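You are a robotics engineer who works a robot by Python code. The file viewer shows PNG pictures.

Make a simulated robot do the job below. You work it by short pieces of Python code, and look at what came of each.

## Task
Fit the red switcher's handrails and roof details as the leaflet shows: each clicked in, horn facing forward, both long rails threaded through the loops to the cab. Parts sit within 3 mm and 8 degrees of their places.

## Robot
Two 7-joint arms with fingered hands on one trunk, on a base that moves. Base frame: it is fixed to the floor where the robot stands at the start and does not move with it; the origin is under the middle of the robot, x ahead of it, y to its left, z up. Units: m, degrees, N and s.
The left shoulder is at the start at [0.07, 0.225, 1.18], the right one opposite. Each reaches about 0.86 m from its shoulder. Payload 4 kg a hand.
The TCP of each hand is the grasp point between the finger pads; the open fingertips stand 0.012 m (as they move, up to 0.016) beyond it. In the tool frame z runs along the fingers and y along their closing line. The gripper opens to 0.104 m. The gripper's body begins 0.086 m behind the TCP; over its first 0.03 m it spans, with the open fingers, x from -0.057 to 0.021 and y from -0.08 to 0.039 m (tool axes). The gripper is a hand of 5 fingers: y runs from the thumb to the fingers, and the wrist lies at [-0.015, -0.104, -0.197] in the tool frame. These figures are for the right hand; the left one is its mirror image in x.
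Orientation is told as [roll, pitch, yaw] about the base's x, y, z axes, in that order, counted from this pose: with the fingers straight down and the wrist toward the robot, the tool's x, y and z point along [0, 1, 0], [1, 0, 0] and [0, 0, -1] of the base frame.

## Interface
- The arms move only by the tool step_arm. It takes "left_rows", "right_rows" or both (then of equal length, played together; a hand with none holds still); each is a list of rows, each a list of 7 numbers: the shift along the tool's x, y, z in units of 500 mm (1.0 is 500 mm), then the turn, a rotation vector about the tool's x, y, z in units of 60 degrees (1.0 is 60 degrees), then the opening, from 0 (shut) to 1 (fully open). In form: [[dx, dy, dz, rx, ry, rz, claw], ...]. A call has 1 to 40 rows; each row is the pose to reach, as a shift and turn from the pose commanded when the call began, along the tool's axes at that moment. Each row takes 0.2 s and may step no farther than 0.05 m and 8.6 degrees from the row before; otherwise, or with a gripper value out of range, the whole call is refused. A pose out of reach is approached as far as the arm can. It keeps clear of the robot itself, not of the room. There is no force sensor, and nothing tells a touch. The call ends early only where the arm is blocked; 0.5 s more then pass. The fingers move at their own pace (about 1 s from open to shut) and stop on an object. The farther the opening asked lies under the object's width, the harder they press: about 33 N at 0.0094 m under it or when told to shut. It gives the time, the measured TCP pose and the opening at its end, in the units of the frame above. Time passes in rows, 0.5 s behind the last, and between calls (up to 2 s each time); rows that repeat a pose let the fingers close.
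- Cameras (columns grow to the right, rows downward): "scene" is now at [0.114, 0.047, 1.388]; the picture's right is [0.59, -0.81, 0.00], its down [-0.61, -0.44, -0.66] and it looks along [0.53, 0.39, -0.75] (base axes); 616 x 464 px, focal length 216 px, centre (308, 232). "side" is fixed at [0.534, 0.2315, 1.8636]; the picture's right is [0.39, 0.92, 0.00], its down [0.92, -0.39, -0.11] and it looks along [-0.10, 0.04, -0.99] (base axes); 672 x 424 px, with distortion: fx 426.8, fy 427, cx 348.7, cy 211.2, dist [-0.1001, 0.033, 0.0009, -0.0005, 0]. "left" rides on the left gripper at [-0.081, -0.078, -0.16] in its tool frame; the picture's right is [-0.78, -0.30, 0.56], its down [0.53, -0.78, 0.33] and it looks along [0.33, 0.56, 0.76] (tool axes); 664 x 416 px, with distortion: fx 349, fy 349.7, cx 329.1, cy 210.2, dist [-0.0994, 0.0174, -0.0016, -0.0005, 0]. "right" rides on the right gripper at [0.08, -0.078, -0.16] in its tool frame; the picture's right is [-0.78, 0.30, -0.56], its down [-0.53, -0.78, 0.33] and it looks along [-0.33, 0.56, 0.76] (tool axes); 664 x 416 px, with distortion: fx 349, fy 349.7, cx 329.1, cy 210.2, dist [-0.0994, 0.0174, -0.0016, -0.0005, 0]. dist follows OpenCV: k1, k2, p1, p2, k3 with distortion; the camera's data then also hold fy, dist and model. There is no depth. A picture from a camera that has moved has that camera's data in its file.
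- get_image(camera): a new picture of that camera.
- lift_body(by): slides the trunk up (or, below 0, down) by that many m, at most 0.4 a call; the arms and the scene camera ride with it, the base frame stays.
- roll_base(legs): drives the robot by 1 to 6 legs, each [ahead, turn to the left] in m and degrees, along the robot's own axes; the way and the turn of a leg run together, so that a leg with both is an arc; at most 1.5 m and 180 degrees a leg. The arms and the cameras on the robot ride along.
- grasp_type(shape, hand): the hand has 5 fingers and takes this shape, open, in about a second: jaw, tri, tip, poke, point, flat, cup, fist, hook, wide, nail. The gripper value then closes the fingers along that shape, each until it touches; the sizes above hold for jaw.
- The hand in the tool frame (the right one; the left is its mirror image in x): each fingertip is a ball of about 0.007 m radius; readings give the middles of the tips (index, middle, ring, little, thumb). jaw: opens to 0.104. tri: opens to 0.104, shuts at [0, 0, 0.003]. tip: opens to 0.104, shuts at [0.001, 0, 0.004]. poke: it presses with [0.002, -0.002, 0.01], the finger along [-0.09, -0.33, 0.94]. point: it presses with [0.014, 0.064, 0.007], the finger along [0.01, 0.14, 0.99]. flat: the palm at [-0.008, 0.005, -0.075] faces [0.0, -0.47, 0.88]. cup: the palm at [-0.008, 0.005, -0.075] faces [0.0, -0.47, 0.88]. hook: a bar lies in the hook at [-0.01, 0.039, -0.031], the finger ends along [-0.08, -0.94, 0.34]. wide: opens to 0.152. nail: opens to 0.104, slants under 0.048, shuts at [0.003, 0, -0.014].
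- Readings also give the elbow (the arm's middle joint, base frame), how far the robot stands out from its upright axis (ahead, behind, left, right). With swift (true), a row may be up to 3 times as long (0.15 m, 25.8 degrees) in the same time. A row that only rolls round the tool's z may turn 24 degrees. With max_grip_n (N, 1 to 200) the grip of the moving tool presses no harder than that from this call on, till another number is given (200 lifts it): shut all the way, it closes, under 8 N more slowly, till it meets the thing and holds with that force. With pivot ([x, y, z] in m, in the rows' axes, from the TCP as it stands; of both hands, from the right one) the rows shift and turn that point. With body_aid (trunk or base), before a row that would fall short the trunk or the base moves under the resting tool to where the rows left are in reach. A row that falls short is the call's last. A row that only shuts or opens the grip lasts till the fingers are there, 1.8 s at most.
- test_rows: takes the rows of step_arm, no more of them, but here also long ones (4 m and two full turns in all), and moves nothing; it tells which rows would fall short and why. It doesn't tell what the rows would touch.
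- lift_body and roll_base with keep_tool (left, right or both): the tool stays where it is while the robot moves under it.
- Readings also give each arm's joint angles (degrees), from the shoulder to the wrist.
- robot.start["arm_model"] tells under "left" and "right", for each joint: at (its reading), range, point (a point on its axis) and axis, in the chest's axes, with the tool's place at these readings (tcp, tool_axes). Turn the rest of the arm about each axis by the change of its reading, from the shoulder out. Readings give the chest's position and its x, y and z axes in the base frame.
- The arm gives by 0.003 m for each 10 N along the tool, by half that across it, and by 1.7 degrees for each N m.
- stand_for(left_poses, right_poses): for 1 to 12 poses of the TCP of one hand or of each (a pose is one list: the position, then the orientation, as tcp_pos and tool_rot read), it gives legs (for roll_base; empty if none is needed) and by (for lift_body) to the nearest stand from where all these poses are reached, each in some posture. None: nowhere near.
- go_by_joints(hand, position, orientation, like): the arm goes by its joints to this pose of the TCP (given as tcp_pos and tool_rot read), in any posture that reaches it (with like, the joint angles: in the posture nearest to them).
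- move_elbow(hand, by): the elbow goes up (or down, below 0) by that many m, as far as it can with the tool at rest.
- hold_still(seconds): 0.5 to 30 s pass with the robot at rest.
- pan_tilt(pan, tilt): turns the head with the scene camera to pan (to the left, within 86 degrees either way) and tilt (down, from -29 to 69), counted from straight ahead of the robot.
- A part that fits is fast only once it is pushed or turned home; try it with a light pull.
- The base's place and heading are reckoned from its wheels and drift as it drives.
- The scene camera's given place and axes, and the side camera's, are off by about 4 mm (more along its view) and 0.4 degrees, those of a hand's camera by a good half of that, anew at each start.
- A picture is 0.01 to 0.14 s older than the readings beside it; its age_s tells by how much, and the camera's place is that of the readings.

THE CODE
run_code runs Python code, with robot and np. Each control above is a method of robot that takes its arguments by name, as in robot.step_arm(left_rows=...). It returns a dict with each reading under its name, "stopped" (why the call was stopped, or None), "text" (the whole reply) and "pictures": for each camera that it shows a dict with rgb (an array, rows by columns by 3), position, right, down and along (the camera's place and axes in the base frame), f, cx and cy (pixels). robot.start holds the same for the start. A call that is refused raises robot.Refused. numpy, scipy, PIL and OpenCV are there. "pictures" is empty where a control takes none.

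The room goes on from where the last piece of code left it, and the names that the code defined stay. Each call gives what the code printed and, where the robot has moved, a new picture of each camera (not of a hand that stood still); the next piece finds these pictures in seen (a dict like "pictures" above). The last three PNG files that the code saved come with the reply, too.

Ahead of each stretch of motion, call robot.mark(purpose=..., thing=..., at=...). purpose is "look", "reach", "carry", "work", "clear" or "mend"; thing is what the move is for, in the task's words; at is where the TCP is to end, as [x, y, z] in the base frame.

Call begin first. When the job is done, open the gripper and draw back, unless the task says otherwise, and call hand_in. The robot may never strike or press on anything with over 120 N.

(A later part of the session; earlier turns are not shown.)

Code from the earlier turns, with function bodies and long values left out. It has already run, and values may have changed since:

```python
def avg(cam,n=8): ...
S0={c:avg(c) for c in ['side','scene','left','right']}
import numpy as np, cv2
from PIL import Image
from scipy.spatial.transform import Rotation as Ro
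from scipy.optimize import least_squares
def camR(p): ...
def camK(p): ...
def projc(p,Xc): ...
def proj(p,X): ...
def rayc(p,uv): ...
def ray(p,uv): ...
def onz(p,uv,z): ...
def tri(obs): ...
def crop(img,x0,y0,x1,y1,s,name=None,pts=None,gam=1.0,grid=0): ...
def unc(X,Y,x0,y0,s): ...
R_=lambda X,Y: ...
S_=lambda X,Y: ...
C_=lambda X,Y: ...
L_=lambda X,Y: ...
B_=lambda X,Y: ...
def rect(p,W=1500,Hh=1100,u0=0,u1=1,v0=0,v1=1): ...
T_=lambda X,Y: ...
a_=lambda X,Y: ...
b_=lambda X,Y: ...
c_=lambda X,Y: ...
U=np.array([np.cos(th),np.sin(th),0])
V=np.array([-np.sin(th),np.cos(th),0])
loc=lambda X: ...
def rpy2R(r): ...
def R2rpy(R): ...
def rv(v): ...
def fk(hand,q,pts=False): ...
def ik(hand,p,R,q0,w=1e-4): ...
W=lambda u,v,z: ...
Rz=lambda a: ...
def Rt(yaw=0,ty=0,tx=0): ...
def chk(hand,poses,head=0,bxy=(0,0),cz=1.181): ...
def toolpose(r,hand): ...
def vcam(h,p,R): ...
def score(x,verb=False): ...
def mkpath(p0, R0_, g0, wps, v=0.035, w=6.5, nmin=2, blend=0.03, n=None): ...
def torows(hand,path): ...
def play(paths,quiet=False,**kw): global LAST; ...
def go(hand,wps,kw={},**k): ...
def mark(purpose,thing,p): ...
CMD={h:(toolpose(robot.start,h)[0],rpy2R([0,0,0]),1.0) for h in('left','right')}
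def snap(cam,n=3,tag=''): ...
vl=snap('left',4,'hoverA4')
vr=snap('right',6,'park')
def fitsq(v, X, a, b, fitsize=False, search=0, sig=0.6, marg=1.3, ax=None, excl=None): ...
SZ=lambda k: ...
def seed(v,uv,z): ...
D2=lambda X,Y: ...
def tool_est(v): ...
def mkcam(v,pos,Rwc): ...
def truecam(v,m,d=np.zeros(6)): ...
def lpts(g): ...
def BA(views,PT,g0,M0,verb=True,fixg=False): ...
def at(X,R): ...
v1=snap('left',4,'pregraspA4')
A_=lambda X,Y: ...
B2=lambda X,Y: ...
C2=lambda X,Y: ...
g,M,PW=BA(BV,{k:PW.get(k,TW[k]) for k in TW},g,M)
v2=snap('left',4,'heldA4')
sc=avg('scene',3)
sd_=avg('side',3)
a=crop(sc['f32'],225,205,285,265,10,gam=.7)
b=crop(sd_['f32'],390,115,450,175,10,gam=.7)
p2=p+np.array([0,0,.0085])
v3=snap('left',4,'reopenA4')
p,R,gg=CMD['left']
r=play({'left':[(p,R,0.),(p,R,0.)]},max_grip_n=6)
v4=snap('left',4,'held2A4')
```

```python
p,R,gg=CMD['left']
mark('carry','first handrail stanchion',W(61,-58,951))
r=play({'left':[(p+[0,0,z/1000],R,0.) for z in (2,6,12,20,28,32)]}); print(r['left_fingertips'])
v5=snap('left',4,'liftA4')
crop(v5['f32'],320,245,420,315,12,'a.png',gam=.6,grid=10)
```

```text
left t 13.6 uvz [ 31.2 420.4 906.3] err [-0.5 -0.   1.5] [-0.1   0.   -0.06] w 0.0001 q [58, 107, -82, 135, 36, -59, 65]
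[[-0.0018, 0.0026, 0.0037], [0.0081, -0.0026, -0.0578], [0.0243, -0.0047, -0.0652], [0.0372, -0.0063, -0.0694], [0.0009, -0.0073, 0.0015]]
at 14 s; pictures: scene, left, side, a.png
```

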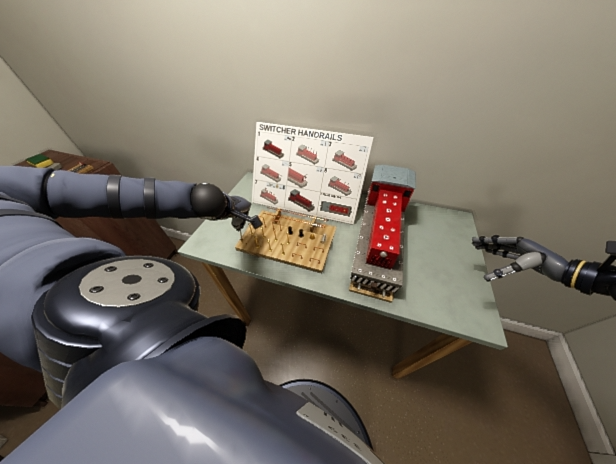

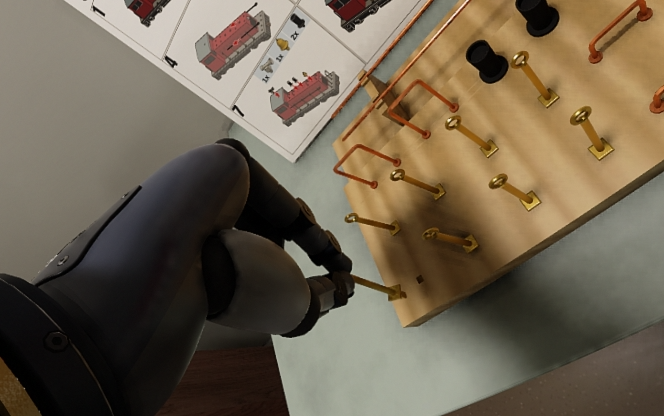

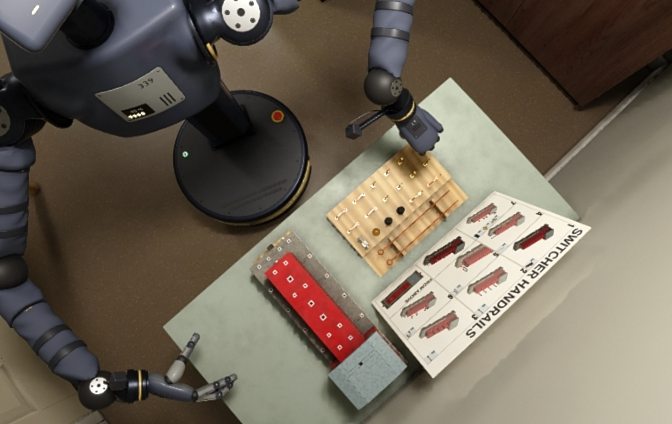

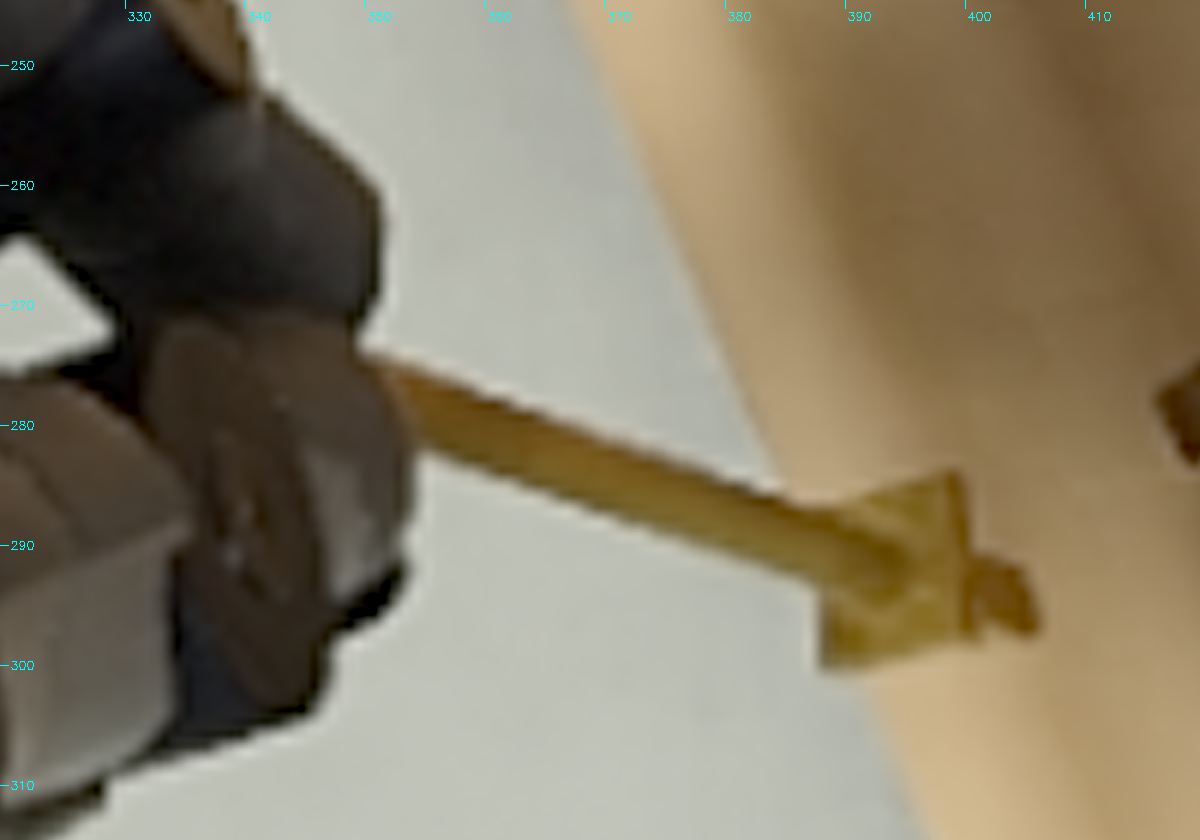

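```python
lib6=r'''
from scipy.ndimage import map_coordinates
# primitives in mm, part frame: ('cyl',A,B,r) ('box',c,half) ('tor',c,axis,R,r) ('disc',A,B,r) ('sph',c,r)
def sdf(prims,X):
    d=np.full(len(X),1e9)
    for p in prims:
        if p[0] in('cyl','disc'):
            A=np.array(p[1],float);B=np.array(p[2],float);L=np.linalg.norm(B-A);a=(B-A)/L;t=(X-A)@a;rr=np.linalg.norm(X-A-t[:,None]*a,axis=1)
            e=np.maximum(rr-p[3],np.abs(t-L/2)-L/2)
        elif p[0]=='box': e=(np.abs(X-np.array(p[1]))-np.array(p[2])).max(1)
        elif p[0]=='tor':
            a=np.array(p[2],float);Y=X-np.array(p[1]);t=Y@a;rr=np.linalg.norm(Y-t[:,None]*a,axis=1);e=np.hypot(rr-p[3],t)-p[4]
        elif p[0]=='sph': e=np.linalg.norm(X-np.array(p[1]),axis=1)-p[2]
        d=np.minimum(d,e)
    return d
def perp(a):
    b=np.cross(a,[1,0,0] if abs(a[0])<.8 else [0,1,0]); b/=np.linalg.norm(b); return b,np.cross(a,b)
def edges(prims,C,step=1.0,cnt=None):
    P=[];T=[];I=[];used=[]
    def N(L):
        n=cnt[len(used)] if cnt is not None else max(2,int(L/step)); used.append(n); return n
    for ip,p in enumerate(prims):
        n0=len(P)
        if p[0] in('cyl','disc'):
            A=np.array(p[1],float);B=np.array(p[2],float);L=np.linalg.norm(B-A);a=(B-A)/L
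            if L>2:
                w=C-A;w=w-(w@a)*a;D=np.linalg.norm(w);w/=D;s=np.cross(a,w);k=p[3]/D; n=N(L*.7)
                for sg in(1,-1):
                    for t in (np.arange(n)+.5)/n: P.append(A+a*L*t+p[3]*(sg*s*np.sqrt(1-k*k)+w*k));T.append(a)
            if p[0]=='disc':
                b,c=perp(a); n=N(6.28*p[3])
                for E in(A,B):
                    for t in np.arange(n)*2*np.pi/n: P.append(E+p[3]*(b*np.cos(t)+c*np.sin(t)));T.append(-b*np.sin(t)+c*np.cos(t))
        elif p[0]=='box':
            c=np.array(p[1],float);h=np.array(p[2],float)
            for i in range(3):
                if h[i]<1: continue
                j,k=(i+1)%3,(i+2)%3; n=N(2*h[i])
                for sj in(1,-1):
                    for sk in(1,-1):
                        for t in (np.arange(n)+.5)/n*1.7-.85:
                            x=c.copy();x[i]+=t*h[i];x[j]+=sj*h[j];x[k]+=sk*h[k];P.append(x);T.append(np.eye(3)[i])
        elif p[0]=='tor':
            a=np.array(p[2],float);b,c=perp(a);n=N(6.28*p[3])
            for t in np.arange(n)*2*np.pi/n:
                x=np.array(p[1])+p[3]*(b*np.cos(t)+c*np.sin(t));tt=-b*np.sin(t)+c*np.cos(t);s=np.cross(tt,C-x);s/=np.linalg.norm(s)
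                for sg in(1,-1): P.append(x+sg*s*p[4]);T.append(tt)
        I+=[ip]*(len(P)-n0)
    return np.array(P),np.array(T),np.array(I),used
def visible(prims,P,C):
    d=C-P;d/=np.linalg.norm(d,axis=1)[:,None];ts=np.r_[np.arange(.3,6,.4),np.arange(6,60,1.)]
    return sdf(prims,(P[:,None]+d[:,None]*ts[None,:,None]).reshape(-1,3)).reshape(len(P),-1).min(1)>-.06
def epts(c,prims,t,R,cnt=None,step=1.0):
    C=R.T@(c['position']-t)*1000; P,T,I,used=edges(prims,C,step,cnt); return P,T,I,used,C
def overlay(c,prims,t,R,box=None,s=10,gam=.6,step=.7,pad=10,pts=None):
    P,T,I,_,C=epts(c,prims,t,R,step=step); uv=proj(c,t+P[visible(prims,P,C)]@R.T/1000)
    if box is None: box=(uv[:,0].min()-pad,uv[:,1].min()-pad,uv[:,0].max()+pad,uv[:,1].max()+pad)
    im=crop(c['f32'],*box,s,gam=gam,grid=10)
    for (u,v),col in [(x,(0,255,0)) for x in uv]+[(x,(255,0,255)) for x in ([] if pts is None else pts)]:
        cv2.circle(im,(int(((u-int(box[0])+.5)*s-.5)*16),int(((v-int(box[1])+.5)*s-.5)*16)),14 if col[0]==0 else 28,col,-1,cv2.LINE_AA,4)
    return im
def tile(ims,name=None,vert=False):
    if vert: w=max(i.shape[1] for i in ims); o=np.vstack([np.pad(i,((0,4),(0,w-i.shape[1]),(0,0))) for i in ims])
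    else: h=max(i.shape[0] for i in ims); o=np.hstack([np.pad(i,((0,h-i.shape[0]),(0,4),(0,0))) for i in ims])
    if name: Image.fromarray(o).save(name)
    return o
def findedges(c,uv,nr,rad,thr=.02):
    if 'lg' not in c: c['lg']=cv2.GaussianBlur(np.log(c['f32']+12).astype(np.float32),(0,0),.5)
    s=np.arange(-rad-.5,rad+.51,.25); tg=np.c_[-nr[:,1],nr[:,0]]; prof=0
    for o in(-.6,0,.6):
        Q=uv[:,None]+nr[:,None]*s[None,:,None]+o*tg[:,None]
        prof=prof+np.stack([map_coordinates(c['lg'][...,k],[Q[...,1],Q[...,0]],order=1,mode='nearest') for k in range(3)],-1)/3
    d=prof[:,4:]-prof[:,:-4]; dm=d.mean(2,keepdims=True); G=np.sqrt(dm[...,0]**2+3*((d-dm)**2).sum(2)); ss=s[2:-2]
    pk=(G[:,1:-1]>=G[:,:-2])&(G[:,1:-1]>G[:,2:]); sc=np.where(pk,G[:,1:-1]*np.exp(-.5*(ss[1:-1]/(rad*.7))**2),0); j=sc.argmax(1)+1; i=np.arange(len(uv))
    a,b,cc=G[i,j-1],G[i,j],G[i,j+1]; off=ss[j]+.25*.5*(a-cc)/np.minimum(a-2*b+cc,-1e-9)
    H,Wd=c['lg'].shape[:2]; ins=(uv[:,0]>3)&(uv[:,0]<Wd-4)&(uv[:,1]>3)&(uv[:,1]<H-4)
    return off,np.where((sc.max(1)>0)&(b>thr)&ins,np.clip(b/.12,0,1),0)
def fitpart(cams,model,t,R,prior=None,dims=None,rads=(3,2.5,2,1.5,1.2),hide=None,verb=True,basis=None,step=1.0):
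    # x = shift (mm, world), turn (deg, world, about the part's origin), dims
    nd=0 if dims is None else len(dims); x=np.r_[np.zeros(6),[] if dims is None else dims]
    pr=lambda x: model(x[6:]) if nd else model
    po=lambda x:(t+x[:3]/1000,rv(x[3:6])@R)
    for rad in rads:
        dat=[]; tt,RR=po(x)
        for ic,c in enumerate(cams):
            P,T,I,used,C=epts(c,pr(x),tt,RR,step=step); vis=visible(pr(x),P,C); Xw=tt+P@RR.T/1000; uv=proj(c,Xw); tg=proj(c,Xw+T@RR.T*1e-4)-uv
            tg/=np.linalg.norm(tg,axis=1)[:,None]; nr=np.c_[-tg[:,1],tg[:,0]]
            if hide is not None: vis&=~hide(ic,c,Xw,uv,P,I)
            off,w=findedges(c,uv,nr,rad); w=w*vis; k=w>0; dat.append((c,used,k,nr[k],uv[k]+nr[k]*off[k,None],w[k]))
        def f(x):
            tt,RR=po(x); r=[]
            for c,used,k,nr,q,w in dat:
                if not k.any(): continue
                P=epts(c,pr(x),tt,RR,used)[0][k]; r.append(((proj(c,tt+P@RR.T/1000)-q)*nr).sum(1)*np.sqrt(w)/.4)
            r=np.concatenate(r); r=np.sign(r)*np.sqrt(2*np.log1p(r*r/2))
            return np.r_[r,x[:6]/[20,20,20,30,30,30],[] if prior is None else prior(tt,RR),[] if not nd else (x[6:]-dims)/1.]
        s=least_squares(f,x,max_nfev=8,diff_step=None); x=s.x
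    cov=np.linalg.inv(s.jac.T@s.jac); sd=np.sqrt(np.diag(cov))
    if verb: print('fit n',[int(d[2].sum()) for d in dat],'rms %.2f'%np.sqrt((s.fun**2).mean()),'moved',x[:6].round(2),'sd',sd[:6].round(2),x[6:].round(2))
    return po(x)+(x[6:],)
RL=np.c_[U,V,[0,0,1]]
def ang(R,ref=None): return np.degrees(Ro.from_matrix((RL if ref is None else ref).T@R).as_rotvec())
def stan(d): return [('box',(0,0,-d[1]/2),(d[0]/2,d[0]/2,d[1]/2)),('cyl',(0,0,0),(0,0,d[3]-d[4]-d[5]),d[2]/2),('tor',(0,0,d[3]),(1,0,0),d[4],d[5])]
'''
open('lib6.py','w').write(lib6); exec(lib6)
ims=[]
for k in('sA1','sA2','sB1','sB2'):
    t0=PW[k]; pri=lambda t,R:(t-t0)*1000/.2
    t,R,d=fitpart([v1['c'],vl['c']],stan,t0,RL,prior=pri,dims=np.array([8,1.3,3.4,47,4,1.2]),rads=(2,1.5,1.2))
    print(ang(R).round(1)); ims.append(overlay(v1['c'],stan(d),t,R,s=7,gam=.8,pad=5))
tile(ims,'a.png')
v5b=avg('left',2); print(np.abs(v5b['f32']-v5['f32'])[260:310,340:410].mean(),np.abs(v5b['f32']-v5['f32'])[100:150,440:510].mean())
```

```text
fit n [167, 158] rms 0.74 moved [-0.01  0.22  0.16 -0.1   0.75 -0.08] sd [0.07 0.02 0.16 0.05 0.18 0.42] [ 9.320e+00 -4.000e-02  3.610e+00  4.618e+01  3.840e+00  1.040e+00]
[ 0.1  0.7 -0.1]
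fit n [165, 159] rms 0.67 moved [-0.04  0.11  0.24 -0.18 -0.28 -0.47] sd [0.06 0.04 0.15 0.1  0.14 0.46] [ 9.3  -0.07  3.51 47.12  3.79  1.  ]
[-0.3 -0.2 -0.5]
fit n [164, 164] rms 0.64 moved [-0.05  0.25  0.19 -0.18  1.05 -0.35] sd [0.1  0.03 0.14 0.06 0.23 0.52] [ 9.450e+00 -2.000e-02  3.510e+00  4.637e+01  3.790e+00  1.020e+00]
[ 0.2  1.1 -0.4]
fit n [164, 164] rms 0.56 moved [ 0.15  0.13 -0.01 -0.18 -0.25 -0.72] sd [0.09 0.05 0.14 0.11 0.2  0.56] [9.330e+00 4.000e-02 3.460e+00 4.729e+01 3.720e+00 9.900e-01]
[-0.3 -0.2 -0.7]
6.219381 7.6000714
at 14 s; pictures: none, as the robot has not moved
```

View /workdir/runs/start0/a.png

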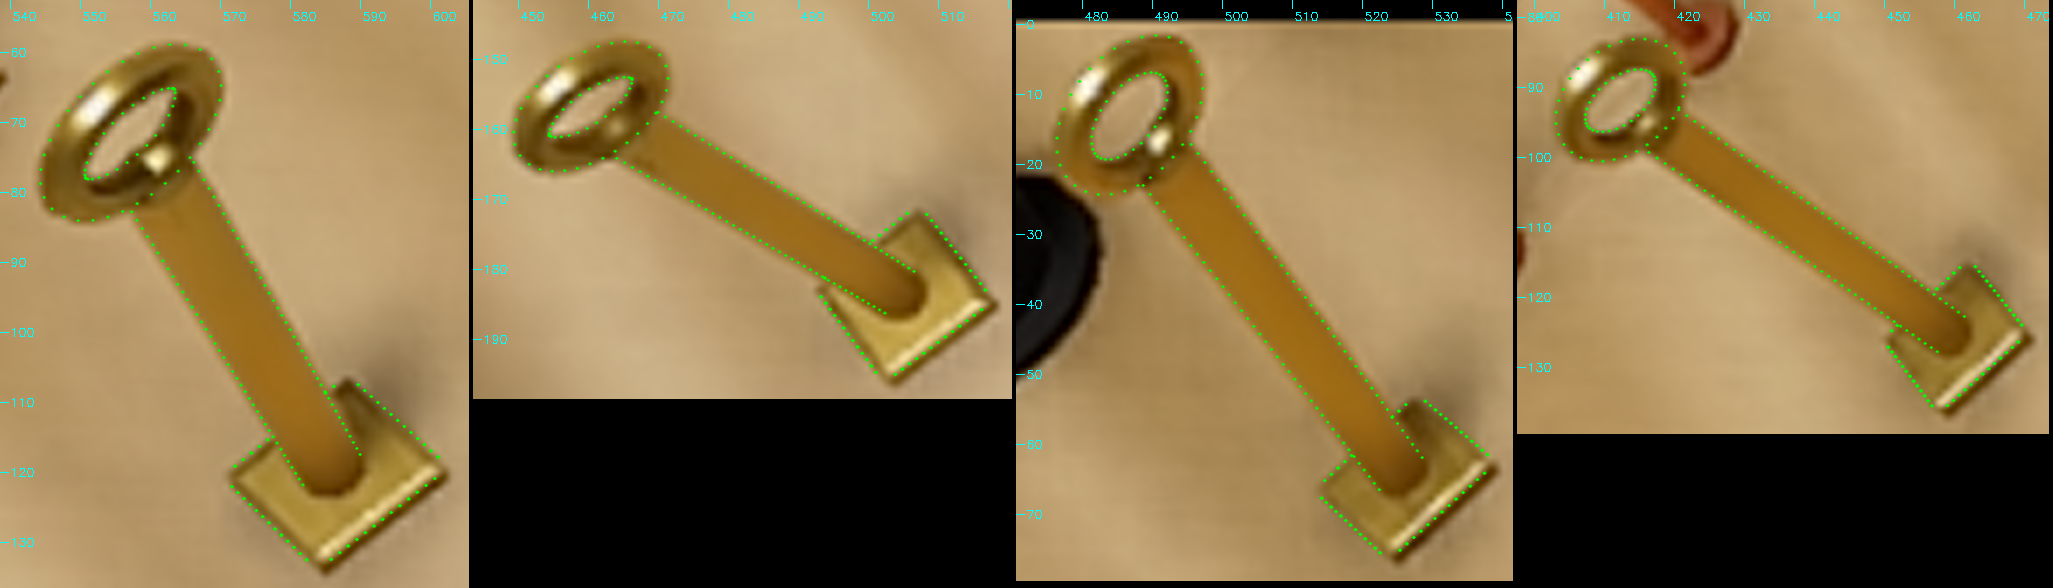

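```python
lib7=r'''
def STAN(peg=(3.2,8.)): return [('box',(0,0,-.3),(4.6,4.6,.01)),('cyl',(0,0,0),(0,0,42.2),1.74),('tor',(0,0,47),(1,0,0),3.8,1.0),('box',(0,0,-1.2-peg[1]/2),(peg[0]/2,peg[0]/2,peg[1]/2))]
def fingers(tp,tR,ft):
    # rough bodies of thumb and index, tool frame, mm
    I=np.array(ft[0])*1000; T=np.array(ft[4])*1000
    return [('sph',I,7.8),('sph',T,8.3),('cyl',I,I+[0,12,-24],8.5),('cyl',T,T+[0,-14,-22],11.),('sph',T+[0,-6,-9],11.5),('cyl',T+[0,-12,-18],T+[0,-25,-70],14.)]
def hider(tp,tR,ft,extra=None):
    F=fingers(tp,tR,ft)
    def h(ic,c,Xw,uv,P,I):
        m=~visible(F,(Xw-tp)@tR*1000,tR.T@(c['position']-tp)*1000)
        return m if extra is None else m|extra(ic,c,Xw,uv,P,I)
    return h
'''
open('lib7.py','w').write(lib7); exec(lib7)
c=truecam(v5,M['left']); ft=np.array(v5['read']['left_fingertips']); mid=c['tp']+c['tR']@((ft[0]+ft[4])/2)
# first guess: plate on its ray, 47 mm from the loop
rr=ray(c,[393.5,292])[0]; ts=np.linspace(.2,.28,400); Xs=c['position']+ts[:,None]*rr; t0=Xs[np.argmin(np.abs(np.linalg.norm(Xs-mid,axis=1)-.047))]
z=(mid-t0)/np.linalg.norm(mid-t0); x=rv([0,0,20])@U; x-=z*(x@z); x/=np.linalg.norm(x); Rp=np.c_[x,np.cross(z,x),z]; print(ang(Rp).round(1))
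pri=lambda t,R:(t+R@[0,0,.047]-mid)*1000/.7
t,Rp,d=fitpart([c],STAN,t0,Rp,prior=pri,dims=np.array([3.2,7.]),hide=hider(c['tp'],c['tR'],ft),rads=(3,2.5,2,1.5,1.5))
print(ang(Rp).round(1),'loop in tool',(c['tR'].T@(t+Rp@[0,0,.047]-c['tp'])*1000).round(1))
tile([overlay(c,STAN(d),t,Rp,s=12)],'a.png')
```

```text
[ 4.   8.9 20.3]
fit n [126] rms 0.91 moved [  0.11   0.62  -0.37  -1.09   0.83 -16.95] sd [0.12 0.52 0.7  0.94 0.31 1.57] [2.64 7.68]
[4.6 9.4 3.3] loop in tool [-1.6 -1.9  2.7]
at 14 s; pictures: a.png
```

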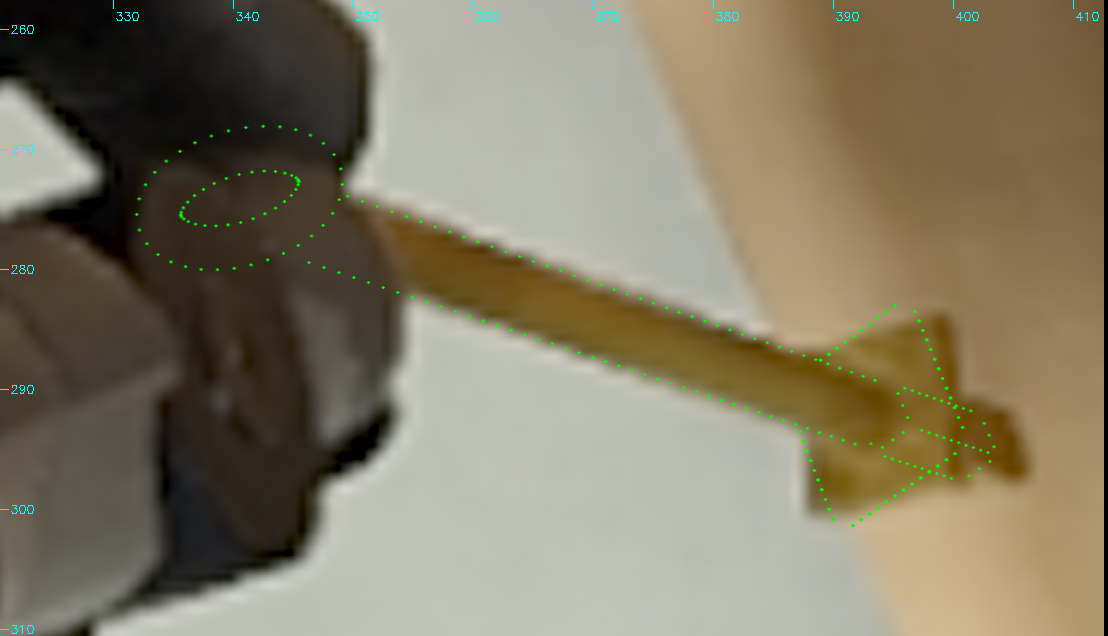

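```python
s=open('lib6.py').read()
s=s.replace("""                        for t in (np.arange(n)+.5)/n*1.7-.85:
                            x=c.copy();""","""                        sil=N2((sj*(C[j]-c[j])>h[j])!=(sk*(C[k]-c[k])>h[k]))
                        for t in ((np.arange(n)+.5)/n*1.7-.85 if sil else []):
                            x=c.copy();""")
s=s.replace("    for ip,p in enumerate(prims):\n        n0","    def N2(b):\n        b=cnt[len(used)] if cnt is not None else bool(b); used.append(b); return b\n    for ip,p in enumerate(prims):\n        n0")
open('lib6.py','w').write(s); exec(s)
def stan(d): return [('box',(0,0,-d[1]/2),(d[0]/2,d[0]/2,d[1]/2)),('cyl',(0,0,0),(0,0,d[2]-4.8),1.74),('tor',(0,0,d[2]),(1,0,0),3.8,1.0)]
for k in('sA1','sA2','sB2'):
    t0_=PW[k]; t,R,d=fitpart([v1['c'],vl['c']],stan,t0_,RL,prior=lambda t,R:np.r_[(t-t0_)*1000/.3,ang(R)/.2],dims=np.array([9,1.2,47]),rads=(1.5,1.2,1))
s=open('lib7.py').read().replace("('box',(0,0,-.3),(4.6,4.6,.01))","('box',(0,0,-.5),(4.5,4.5,.5))").replace("-1.2-peg","-1.0-peg"); open('lib7.py','w').write(s); exec(s)
x=rv([0,0,-20])@U; x-=z*(x@z); x/=np.linalg.norm(x); Rp=np.c_[x,np.cross(z,x),z]
t,Rp,d=fitpart([c],STAN,t0,Rp,prior=pri,dims=np.array([3.2,10.]),hide=hider(c['tp'],c['tR'],ft),rads=(3,2.5,2,1.5,1.5))
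print(ang(Rp).round(1),'loop in tool',(c['tR'].T@(t+Rp@[0,0,.047]-c['tp'])*1000).round(1))
tile([overlay(c,STAN(d),t,Rp,s=12)],'a.png')
```

```text
fit n [133, 125] rms 0.73 moved [ 0.17  0.2   0.01 -0.12  0.2  -0.03] sd [0.09 0.03 0.22 0.05 0.14 0.19] [ 9.11  1.85 46.7 ]
fit n [134, 124] rms 0.56 moved [-0.28  0.05  0.23 -0.2  -0.02 -0.03] sd [0.07 0.05 0.21 0.09 0.12 0.19] [ 9.3   1.16 47.19]
fit n [131, 131] rms 0.49 moved [ 0.01  0.12  0.03 -0.15 -0.05 -0.03] sd [0.1  0.05 0.19 0.08 0.14 0.19] [ 9.27  1.51 47.2 ]
fit n [91] rms 0.62 moved [ 0.11  0.41 -0.64  1.41  0.94  2.81] sd [0.11 0.52 0.7  1.   0.46 1.64] [3.4  9.26]
[  1.9  10.4 -17.1] loop in tool [-1.2 -1.6  3.1]
at 14 s; pictures: a.png
```

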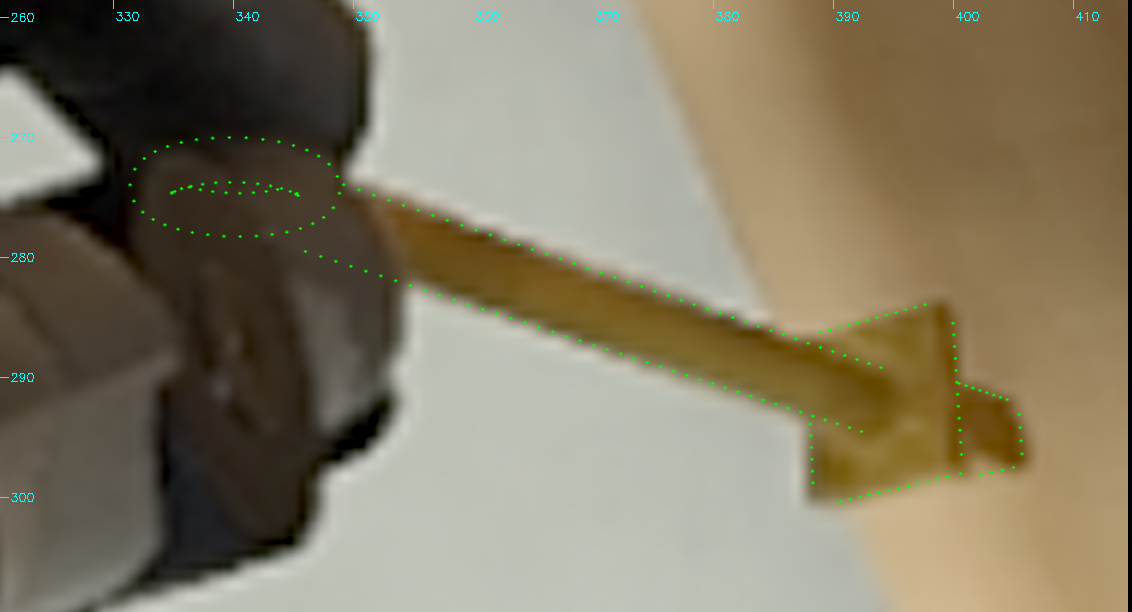

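```python
s=open('lib7.py').read().replace("('box',(0,0,-.5),(4.5,4.5,.5))","('box',(0,0,-.7),(4.6,4.6,.7))").replace("-1.0-peg","-1.4-peg").replace("peg=(3.2,8.)","peg=(3.4,9.)"); open('lib7.py','w').write(s); exec(s)
Q_=lambda X,Y:unc(X,Y,0,0,3); cr=vr['c']; c0=S0['right']['c']; cs=S0['side']['c']
for n,o in {'roofFR':[(cr,Q_(618,190)),(c0,R_(1133,188)),(cs,S_(353,1000))],'roofFL':[(cr,Q_(372,243)),(cs,S_(548,827))],'ridgeFR':[(cr,Q_(551,181)),(c0,R_(1072,145))],
 'cabFRbot':[(cr,Q_(768,411)),(c0,R_(1021,343))],'hoodRRtop':[(cr,Q_(598,267)),(c0,R_(1020,195))],'hoodFRtop':[(cr,Q_(118,908)),(c0,R_(912,792))],'hoodFRbot':[(cr,Q_(343,1015)),(c0,R_(842,870))],'deckFR':[(cr,Q_(338,1183)),(c0,R_(910,1004))]}.items():
    X,res=tri(o); print(n,(loc(X)*1000).round(1),np.abs(res).max())
print({k:(loc(PW[k])*1000).round(1).tolist() for k in('R1','R4','L1','L4','E1','H')})
# part in the tool
Tt=c['tR'].T@(t-c['tp']); TR=c['tR'].T@Rp
RLo=Rz(g[2])@RL
def toolfor(X,Rpart=None):
    R=(RLo if Rpart is None else Rpart)@TR.T; return X-R@Tt,R
ph,Rh=toolfor(PW['R4']+[0,0,.0014+.025]); print((loc(ph)*1000).round(1),R2rpy(Rh).round(1))
p,R,_=CMD['left']
wps=[(W(32,410,960),R,0.),(W(50,130,1035),Rh,0.),(ph+[0,0,.075]-U*.015,Rh,0.),(ph,Rh,0.)]
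path=mkpath(*CMD['left'],wps,v=.035,blend=.05); print(len(path),robot.test_rows(left_rows=torows('left',path))['text'])
print(np.array([loc(a+b@(Tt+TR@[0,0,-.0105]))*1000 for a,b,_ in path]).round(0).astype(int).tolist())
```

```text
roofFR [273.7 -64.7 980.2] 0.87
roofFL [274.3  67.7 980.3] 0.45
ridgeFR [273.2 -38.9 986.5] 0.94
cabFRbot [277.6 -64.4 880.2] 0.53
hoodRRtop [274.9 -32.8 953.1] 0.2
hoodFRtop [ 30.3 -33.  952.5] 0.19
hoodFRbot [ 30.3 -34.  880.2] 0.93
deckFR [ -8.2 -64.1 877.5] 0.57
{'R1': [61.1, -57.7, 879.2], 'R4': [241.3, -58.0, 879.2], 'L1': [61.3, 60.2, 879.2], 'L4': [241.4, 60.0, 879.2], 'E1': [3.2, 46.4, 879.2], 'H': [299.5, 0.9, 989.3]}
[242.1 -57.1 956.2] [11.5 -9.9 35.9]
26 every row is in reach
left fingertips at the last pose, as now bent (base frame): [[0.706, 0.103, 0.953], [0.694, 0.091, 1.013], [0.682, 0.101, 1.023], [0.674, 0.108, 1.03], [0.697, 0.098, 0.953]]
[[20, 423, 849], [20, 421, 856], [20, 419, 869], [21, 412, 888], [23, 391, 903], [25, 363, 913], [28, 332, 921], [32, 302, 929], [35, 271, 937], [38, 240, 945], [41, 210, 953], [44, 179, 961], [50, 149, 968], [64, 119, 972], [84, 92, 973], [107, 68, 973], [130, 44, 972], [153, 20, 972], [176, -5, 971], [199, -29, 970], [220, -49, 960], [232, -58, 939], [236, -58, 919], [239, -58, 906], [240, -58, 899], [241, -58, 895]]
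at 14 s; pictures: scene, side
```

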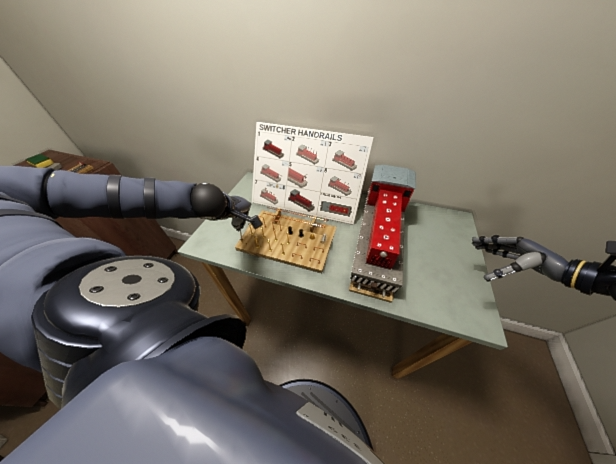

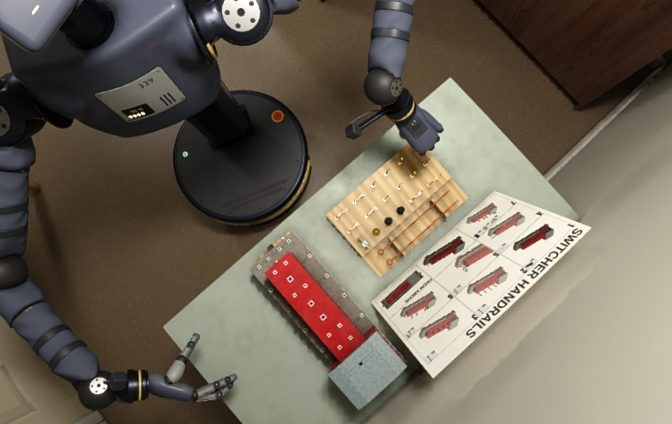

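```python
mark('carry','handrail stanchion to the rear right-hand hole',ph)
r=play({'left':path}); print(r['left_fingertips'])
v6=snap('left',4,'hoverR4'); w6=snap('right',6,'hoverR4')
tile([crop(v6['f32'],300,200,480,340,5,gam=.6,grid=20),crop(w6['f32'],130,0,300,180,4,gam=.6,grid=20)],'a.png');
```

```text
left t 19.3 uvz [241.1 -56.4 956.9] err [-1.   0.8  0.7] [0.29 0.11 0.03] w 0.0004 q [96, 3, -112, 56, 60, -87, 91]
[[-0.0021, 0.0036, 0.0036], [0.0089, -0.003, -0.0535], [0.0251, -0.0062, -0.0619], [0.0362, -0.0068, -0.0667], [0.0001, -0.0083, 0.0015]]
at 19 s; pictures: scene, left, side, a.png
```

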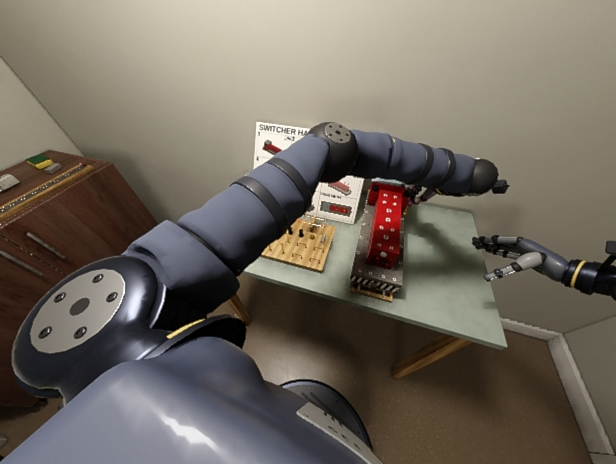

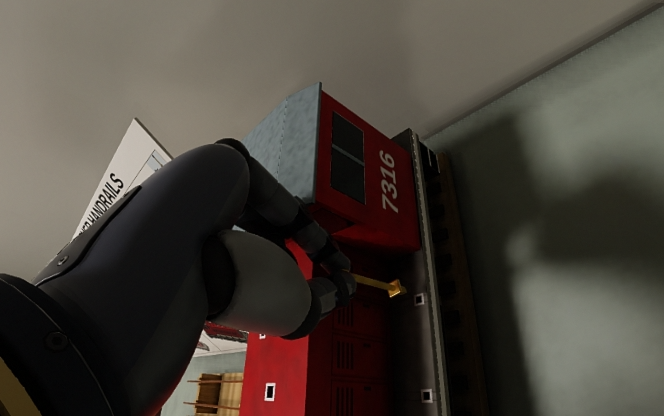

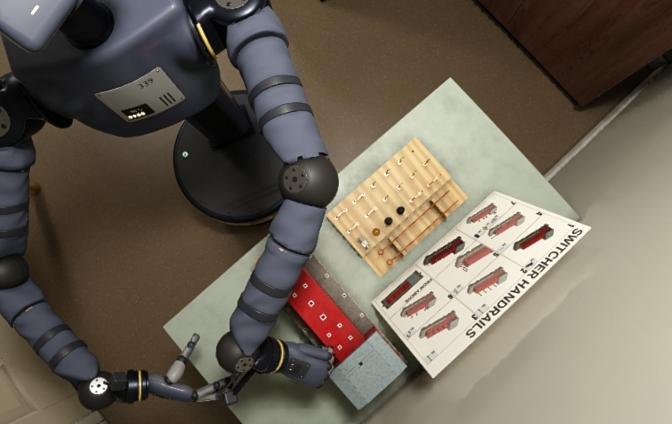

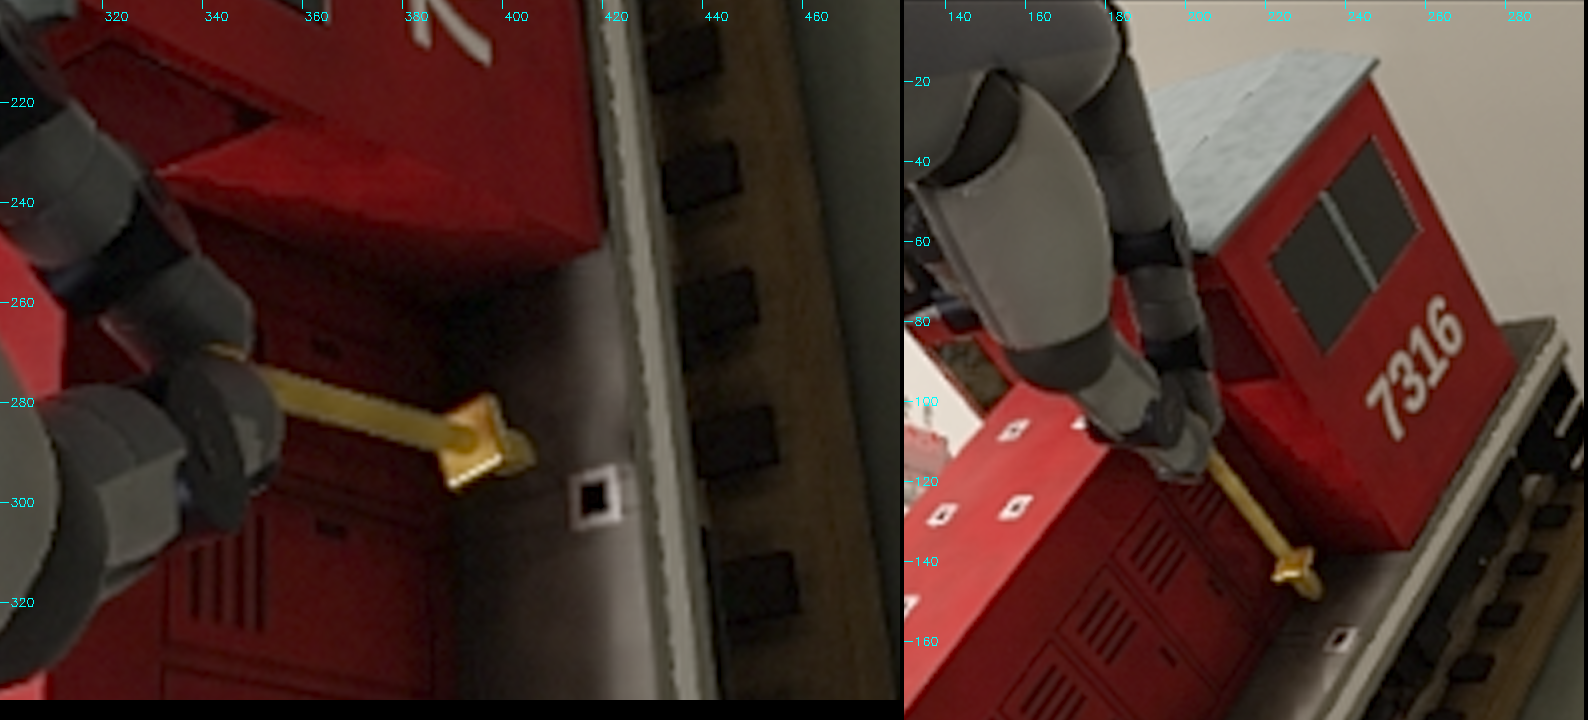

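```python
lib8=r'''
HK=[k for k in lpts(np.zeros(20)) if k!='H']
def hoodhide(c,X):
    B=[('box',(152,1,916),(123,34,36.5)),('box',(330,1,930),(53,65,50))]
    C=loc(c['position'])*1000; P=loc(X)*1000+[0,0,.3]; d=C-P; ts=np.linspace(0.002,1,400)
    return sdf(B,P+ts[:,None]*d).min()<-.3
def marks(v,c,search=5,qmin=.86,skip=()):
    o={}
    for k in HK:
        if k in skip or k in DONE or hoodhide(c,PW[k]): continue
        Xc=camR(c)@(PW[k]-c['position'])
        if Xc[2]<.05 or np.hypot(*Xc[:2])/Xc[2]>1.3: continue
        uv=proj(c,PW[k])[0]
        if not(7<uv[0]<656 and 7<uv[1]<408): continue
        try: cc,q,_=fitsq(c,PW[k],*SZ(k),search=search,marg=1.0)
        except Exception as e: continue
        if cc is not None and q>qmin and np.linalg.norm(cc-uv)<search*1.3+1.5: o[k]=(cc,.12)
    return o
def locate(v,search=5,skip=(),extra={},verb=True,sp=.7,sr=.09,d0=None):
    h=v['cam']; c=truecam(v,M[h],np.zeros(6) if d0 is None else d0); o=marks(v,c,search,skip=skip); o.update(extra); v['obs']=o; ks=list(o)
    def f(d):
        r=d/np.array([sp]*3+[sr]*3)
        if not ks: return r
        e=proj(truecam(v,M[h],d),[PW[k] for k in ks])-np.array([o[k][0] for k in ks])
        return np.r_[r,(e/np.array([max(o[k][1],.15) for k in ks])[:,None]).ravel()]
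    s=least_squares(f,np.zeros(6),loss='soft_l1',f_scale=2); v['d']=s.x; v['c']=c=truecam(v,M[h],s.x)
    if verb:
        e=f(s.x)[6:]*.15; print(h,'marks',ks,'rms %.2f'%(np.sqrt((e**2).mean()) if ks else 0),'d',s.x.round(2),'true-cmd',((loc(c['tp'])-loc(v['cmd'][h][0]))*1000).round(2),(RL.T@np.degrees(Ro.from_matrix(c['tR']@v['cmd'][h][1].T).as_rotvec())).round(2))
    return c
'''
DONE=set(); open('lib8.py','w').write(lib8); exec(lib8)
cl=locate(v6); cr=locate(w6)
ft=np.array(v6['read']['left_fingertips']); mid=cl['tp']+cl['tR']@((ft[0]+ft[4])/2)
t0,res=tri([(cl,unc(471,442,300,200,5)),(cr,unc(1294-904,567,130,0,4))]); print(res,(loc(t0)*1000).round(1),(loc(mid)*1000).round(1))
z=(mid-t0)/np.linalg.norm(mid-t0); x=rv([0,0,15])@U; x-=z*(x@z); x/=np.linalg.norm(x); Rp=np.c_[x,np.cross(z,x),z]
t,Rp,d=fitpart([cl,cr],STAN,t0,Rp,prior=lambda t,R:(t+R@[0,0,.047]-mid)*1000/1.5,dims=np.array([3.4,9.]),hide=hider(cl['tp'],cl['tR'],ft),rads=(2.5,2,1.5,1.5))
print(ang(Rp,RLo).round(1),'loop in tool',(cl['tR'].T@(t+Rp@[0,0,.047]-cl['tp'])*1000).round(1),'peg tip - hole',((loc(t+Rp@[0,0,-.0014-d[1]/1000])-loc(PW['R4']))*1000).round(2))
tile([overlay(cl,STAN(d),t,Rp,s=10,pts=proj(cl,PW['R4']),pad=18),overlay(cr,STAN(d),t,Rp,s=10,pts=proj(cr,PW['R4']),pad=16)],'a.png');
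```

```text
left marks ['R3', 'R4', 'S2'] rms 0.03 d [ 0.84 -1.26 -0.32 -0.03  0.02 -0.02] true-cmd [-0.5  -0.09  0.45] [ 0.23  0.05 -0.01]
right marks ['R1', 'G1a', 'G1b', 'R2', 'G2a', 'G2b', 'R3', 'G3a', 'G3b', 'R4', 'G4a', 'E1', 'E2', 'E3', 'E4', 'B', 'S1', 'S2'] rms 0.04 d [-0.41 -0.2   0.21  0.02  0.09  0.03] true-cmd [-0.01 -0.44  0.35] [-0.04 -0.2  -0.01]
[array([ 0.12, -0.11]), array([-0.1 ,  0.02])] [244.  -56.9 904.2] [239.9 -58.2 953.6]
fit n [99, 106] rms 1.02 moved [-0.16 -0.7   2.49 -0.54  2.04 -2.58] sd [0.05 0.19 0.19 0.75 0.18 1.48] [ 4.32 10.36]
[ 1.2 -2.8 12.4] loop in tool [-2.  -1.1  2.5] peg tip - hole [ 2.88  0.79 15.71]
at 19 s; pictures: a.png
```

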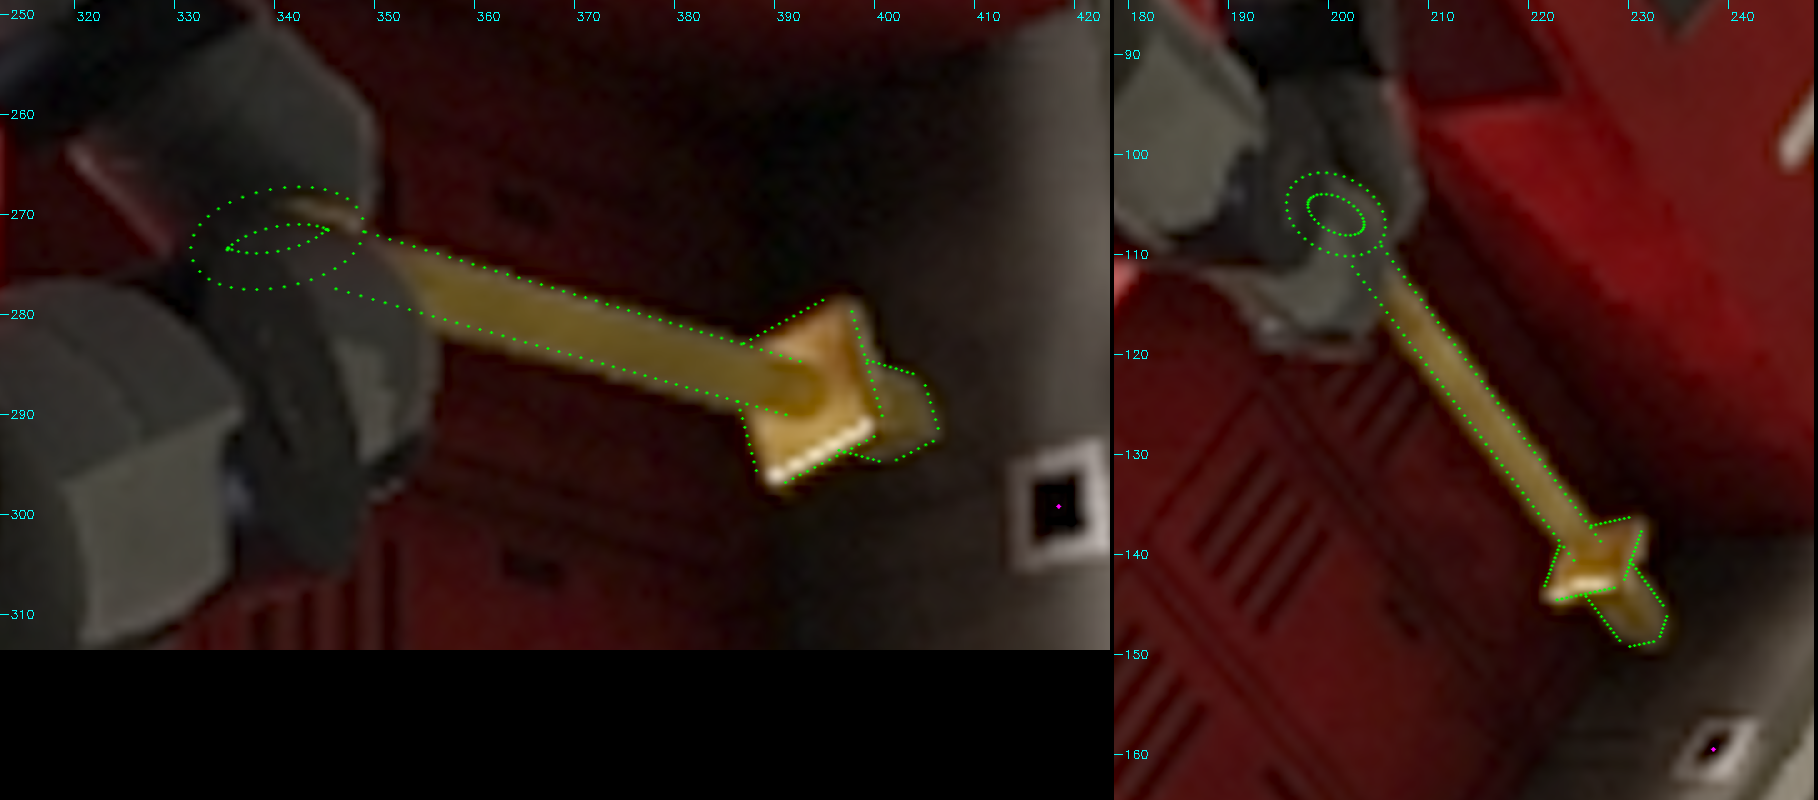

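```python
ims=[robot.get_image(camera='left')['pictures']['left']['rgb'] for i in range(4)]
wl=avg('left',4)
tile([crop(i,325,255,415,310,5,gam=.6) for i in [seen['left']['rgb'],v6['f32'],ims[0]]],'a.png')
for im in [seen['left']['rgb']]+ims:
    A=v6['f32'][272:302,380:410].mean(2); B=im[272:302,380:410].mean(2).astype(np.float32); w=np.eye(2,3,dtype=np.float32)
    e,w=cv2.findTransformECC(A,B,w,cv2.MOTION_TRANSLATION); print(round(e,3),w[:,2].round(2))
```

```text
1.0 [-0.    0.01]
1.0 [ 0.   -0.01]
1.0 [ 0.02 -0.  ]
1.0 [-0.01  0.02]
1.0 [ 0.01 -0.  ]
at 19 s; pictures: a.png
```

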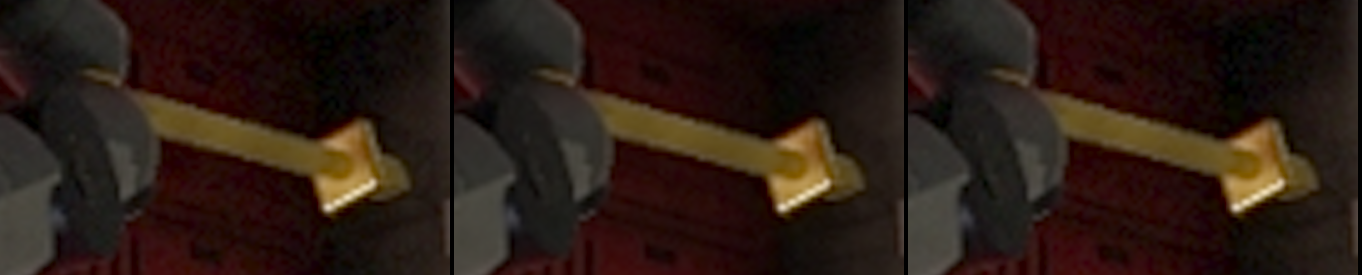

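```python
lib9=r'''
def retarget(t,Rp,X,Rd,cmd=None):
    p,R,gg=CMD['left'] if cmd is None else cmd; D=Rd@Rp.T; return X+D@(p-t),D@R,gg
def look(model,t,Rp,anchor,n=4,right=True,rads=(2.5,2,1.5,1.2),sa=1.2,skip=(),extra=None,tag='',pri2=None,yaws=(0,),sr=None):
    global cl,cr,vL,vR
    vL=snap('left',n,tag); cl=locate(vL,skip=skip); cams=[cl]
    if right: vR=snap('right',n+1,tag); cr=locate(vR,skip=skip,verb=False,d0=w6['d']); cams.append(cr)
    ft=np.array(vL['read']['left_fingertips']); mid=cl['tp']+cl['tR']@((ft[0]+ft[4])/2+ANOFF)
    pri=lambda t,R:np.r_[(t+R@anchor-mid)*1000/sa,[] if pri2 is None else pri2(t,R)]
    t,Rp,_=fitpart(cams,model,t,Rp,prior=pri,hide=hider(cl['tp'],cl['tR'],ft,extra),rads=rads)
    print('part angles',ang(Rp,RLo).round(1),'anchor in tool',(cl['tR'].T@(t+Rp@anchor-cl['tp'])*1000).round(1),'tips',(ft[[0,4,1]]*1000).round(1).tolist())
    return t,Rp,cams
def off(X,Y): return ((loc(X)-loc(Y))*1000).round(2)
Z=np.array([0,0,1.])
'''
ANOFF=np.array([-.0007,.001,0]); open('lib9.py','w').write(lib9); exec(lib9)
ST=STAN((3.8,10.)); PEG=np.array([0,0,-.0114]); LOOP=np.array([0,0,.047])
X=PW['R4']-PEG+Z*.003
tg=retarget(t,Rp,X,RLo)
r=go('left',[tg],v=.008,w=3)
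t,Rp,cams=look(ST,X,RLo,LOOP,skip=['R4'])
print('peg tip - hole',off(t+Rp@PEG,PW['R4']))
tile([overlay(c,ST,t,Rp,s=10,pts=proj(c,PW['R4']),pad=14) for c in cams],'a.png');
```

```text
left t 21.2 uvz [241.5 -56.7 944.4] err [-0.9 -0.2  1.3] [-0.09 -0.04  0.31] w 0.0001 q [96, 9, -112, 65, 59, -78, 86]
left marks ['R3', 'G3a', 'G3b'] rms 0.05 d [ 0.59 -1.24 -0.55 -0.    0.05 -0.03] true-cmd [-0.74 -1.08  0.42] [-0.06  0.01  0.23]
fit n [85, 99] rms 1.03 moved [ 0.9  -1.1  -0.9  -0.58  0.05 -1.81] sd [0.08 0.21 0.24 0.81 0.29 1.4 ] []
part angles [-0.5  0.2 -1.8] anchor in tool [-2.  -0.2  3.5] tips [[-2.1, 3.6, 3.6], [-0.2, -7.2, 2.4], [7.3, -4.5, -54.5]]
peg tip - hole [ 0.45 -1.44  2.1 ]
at 21 s; pictures: scene, left, side, a.png
```

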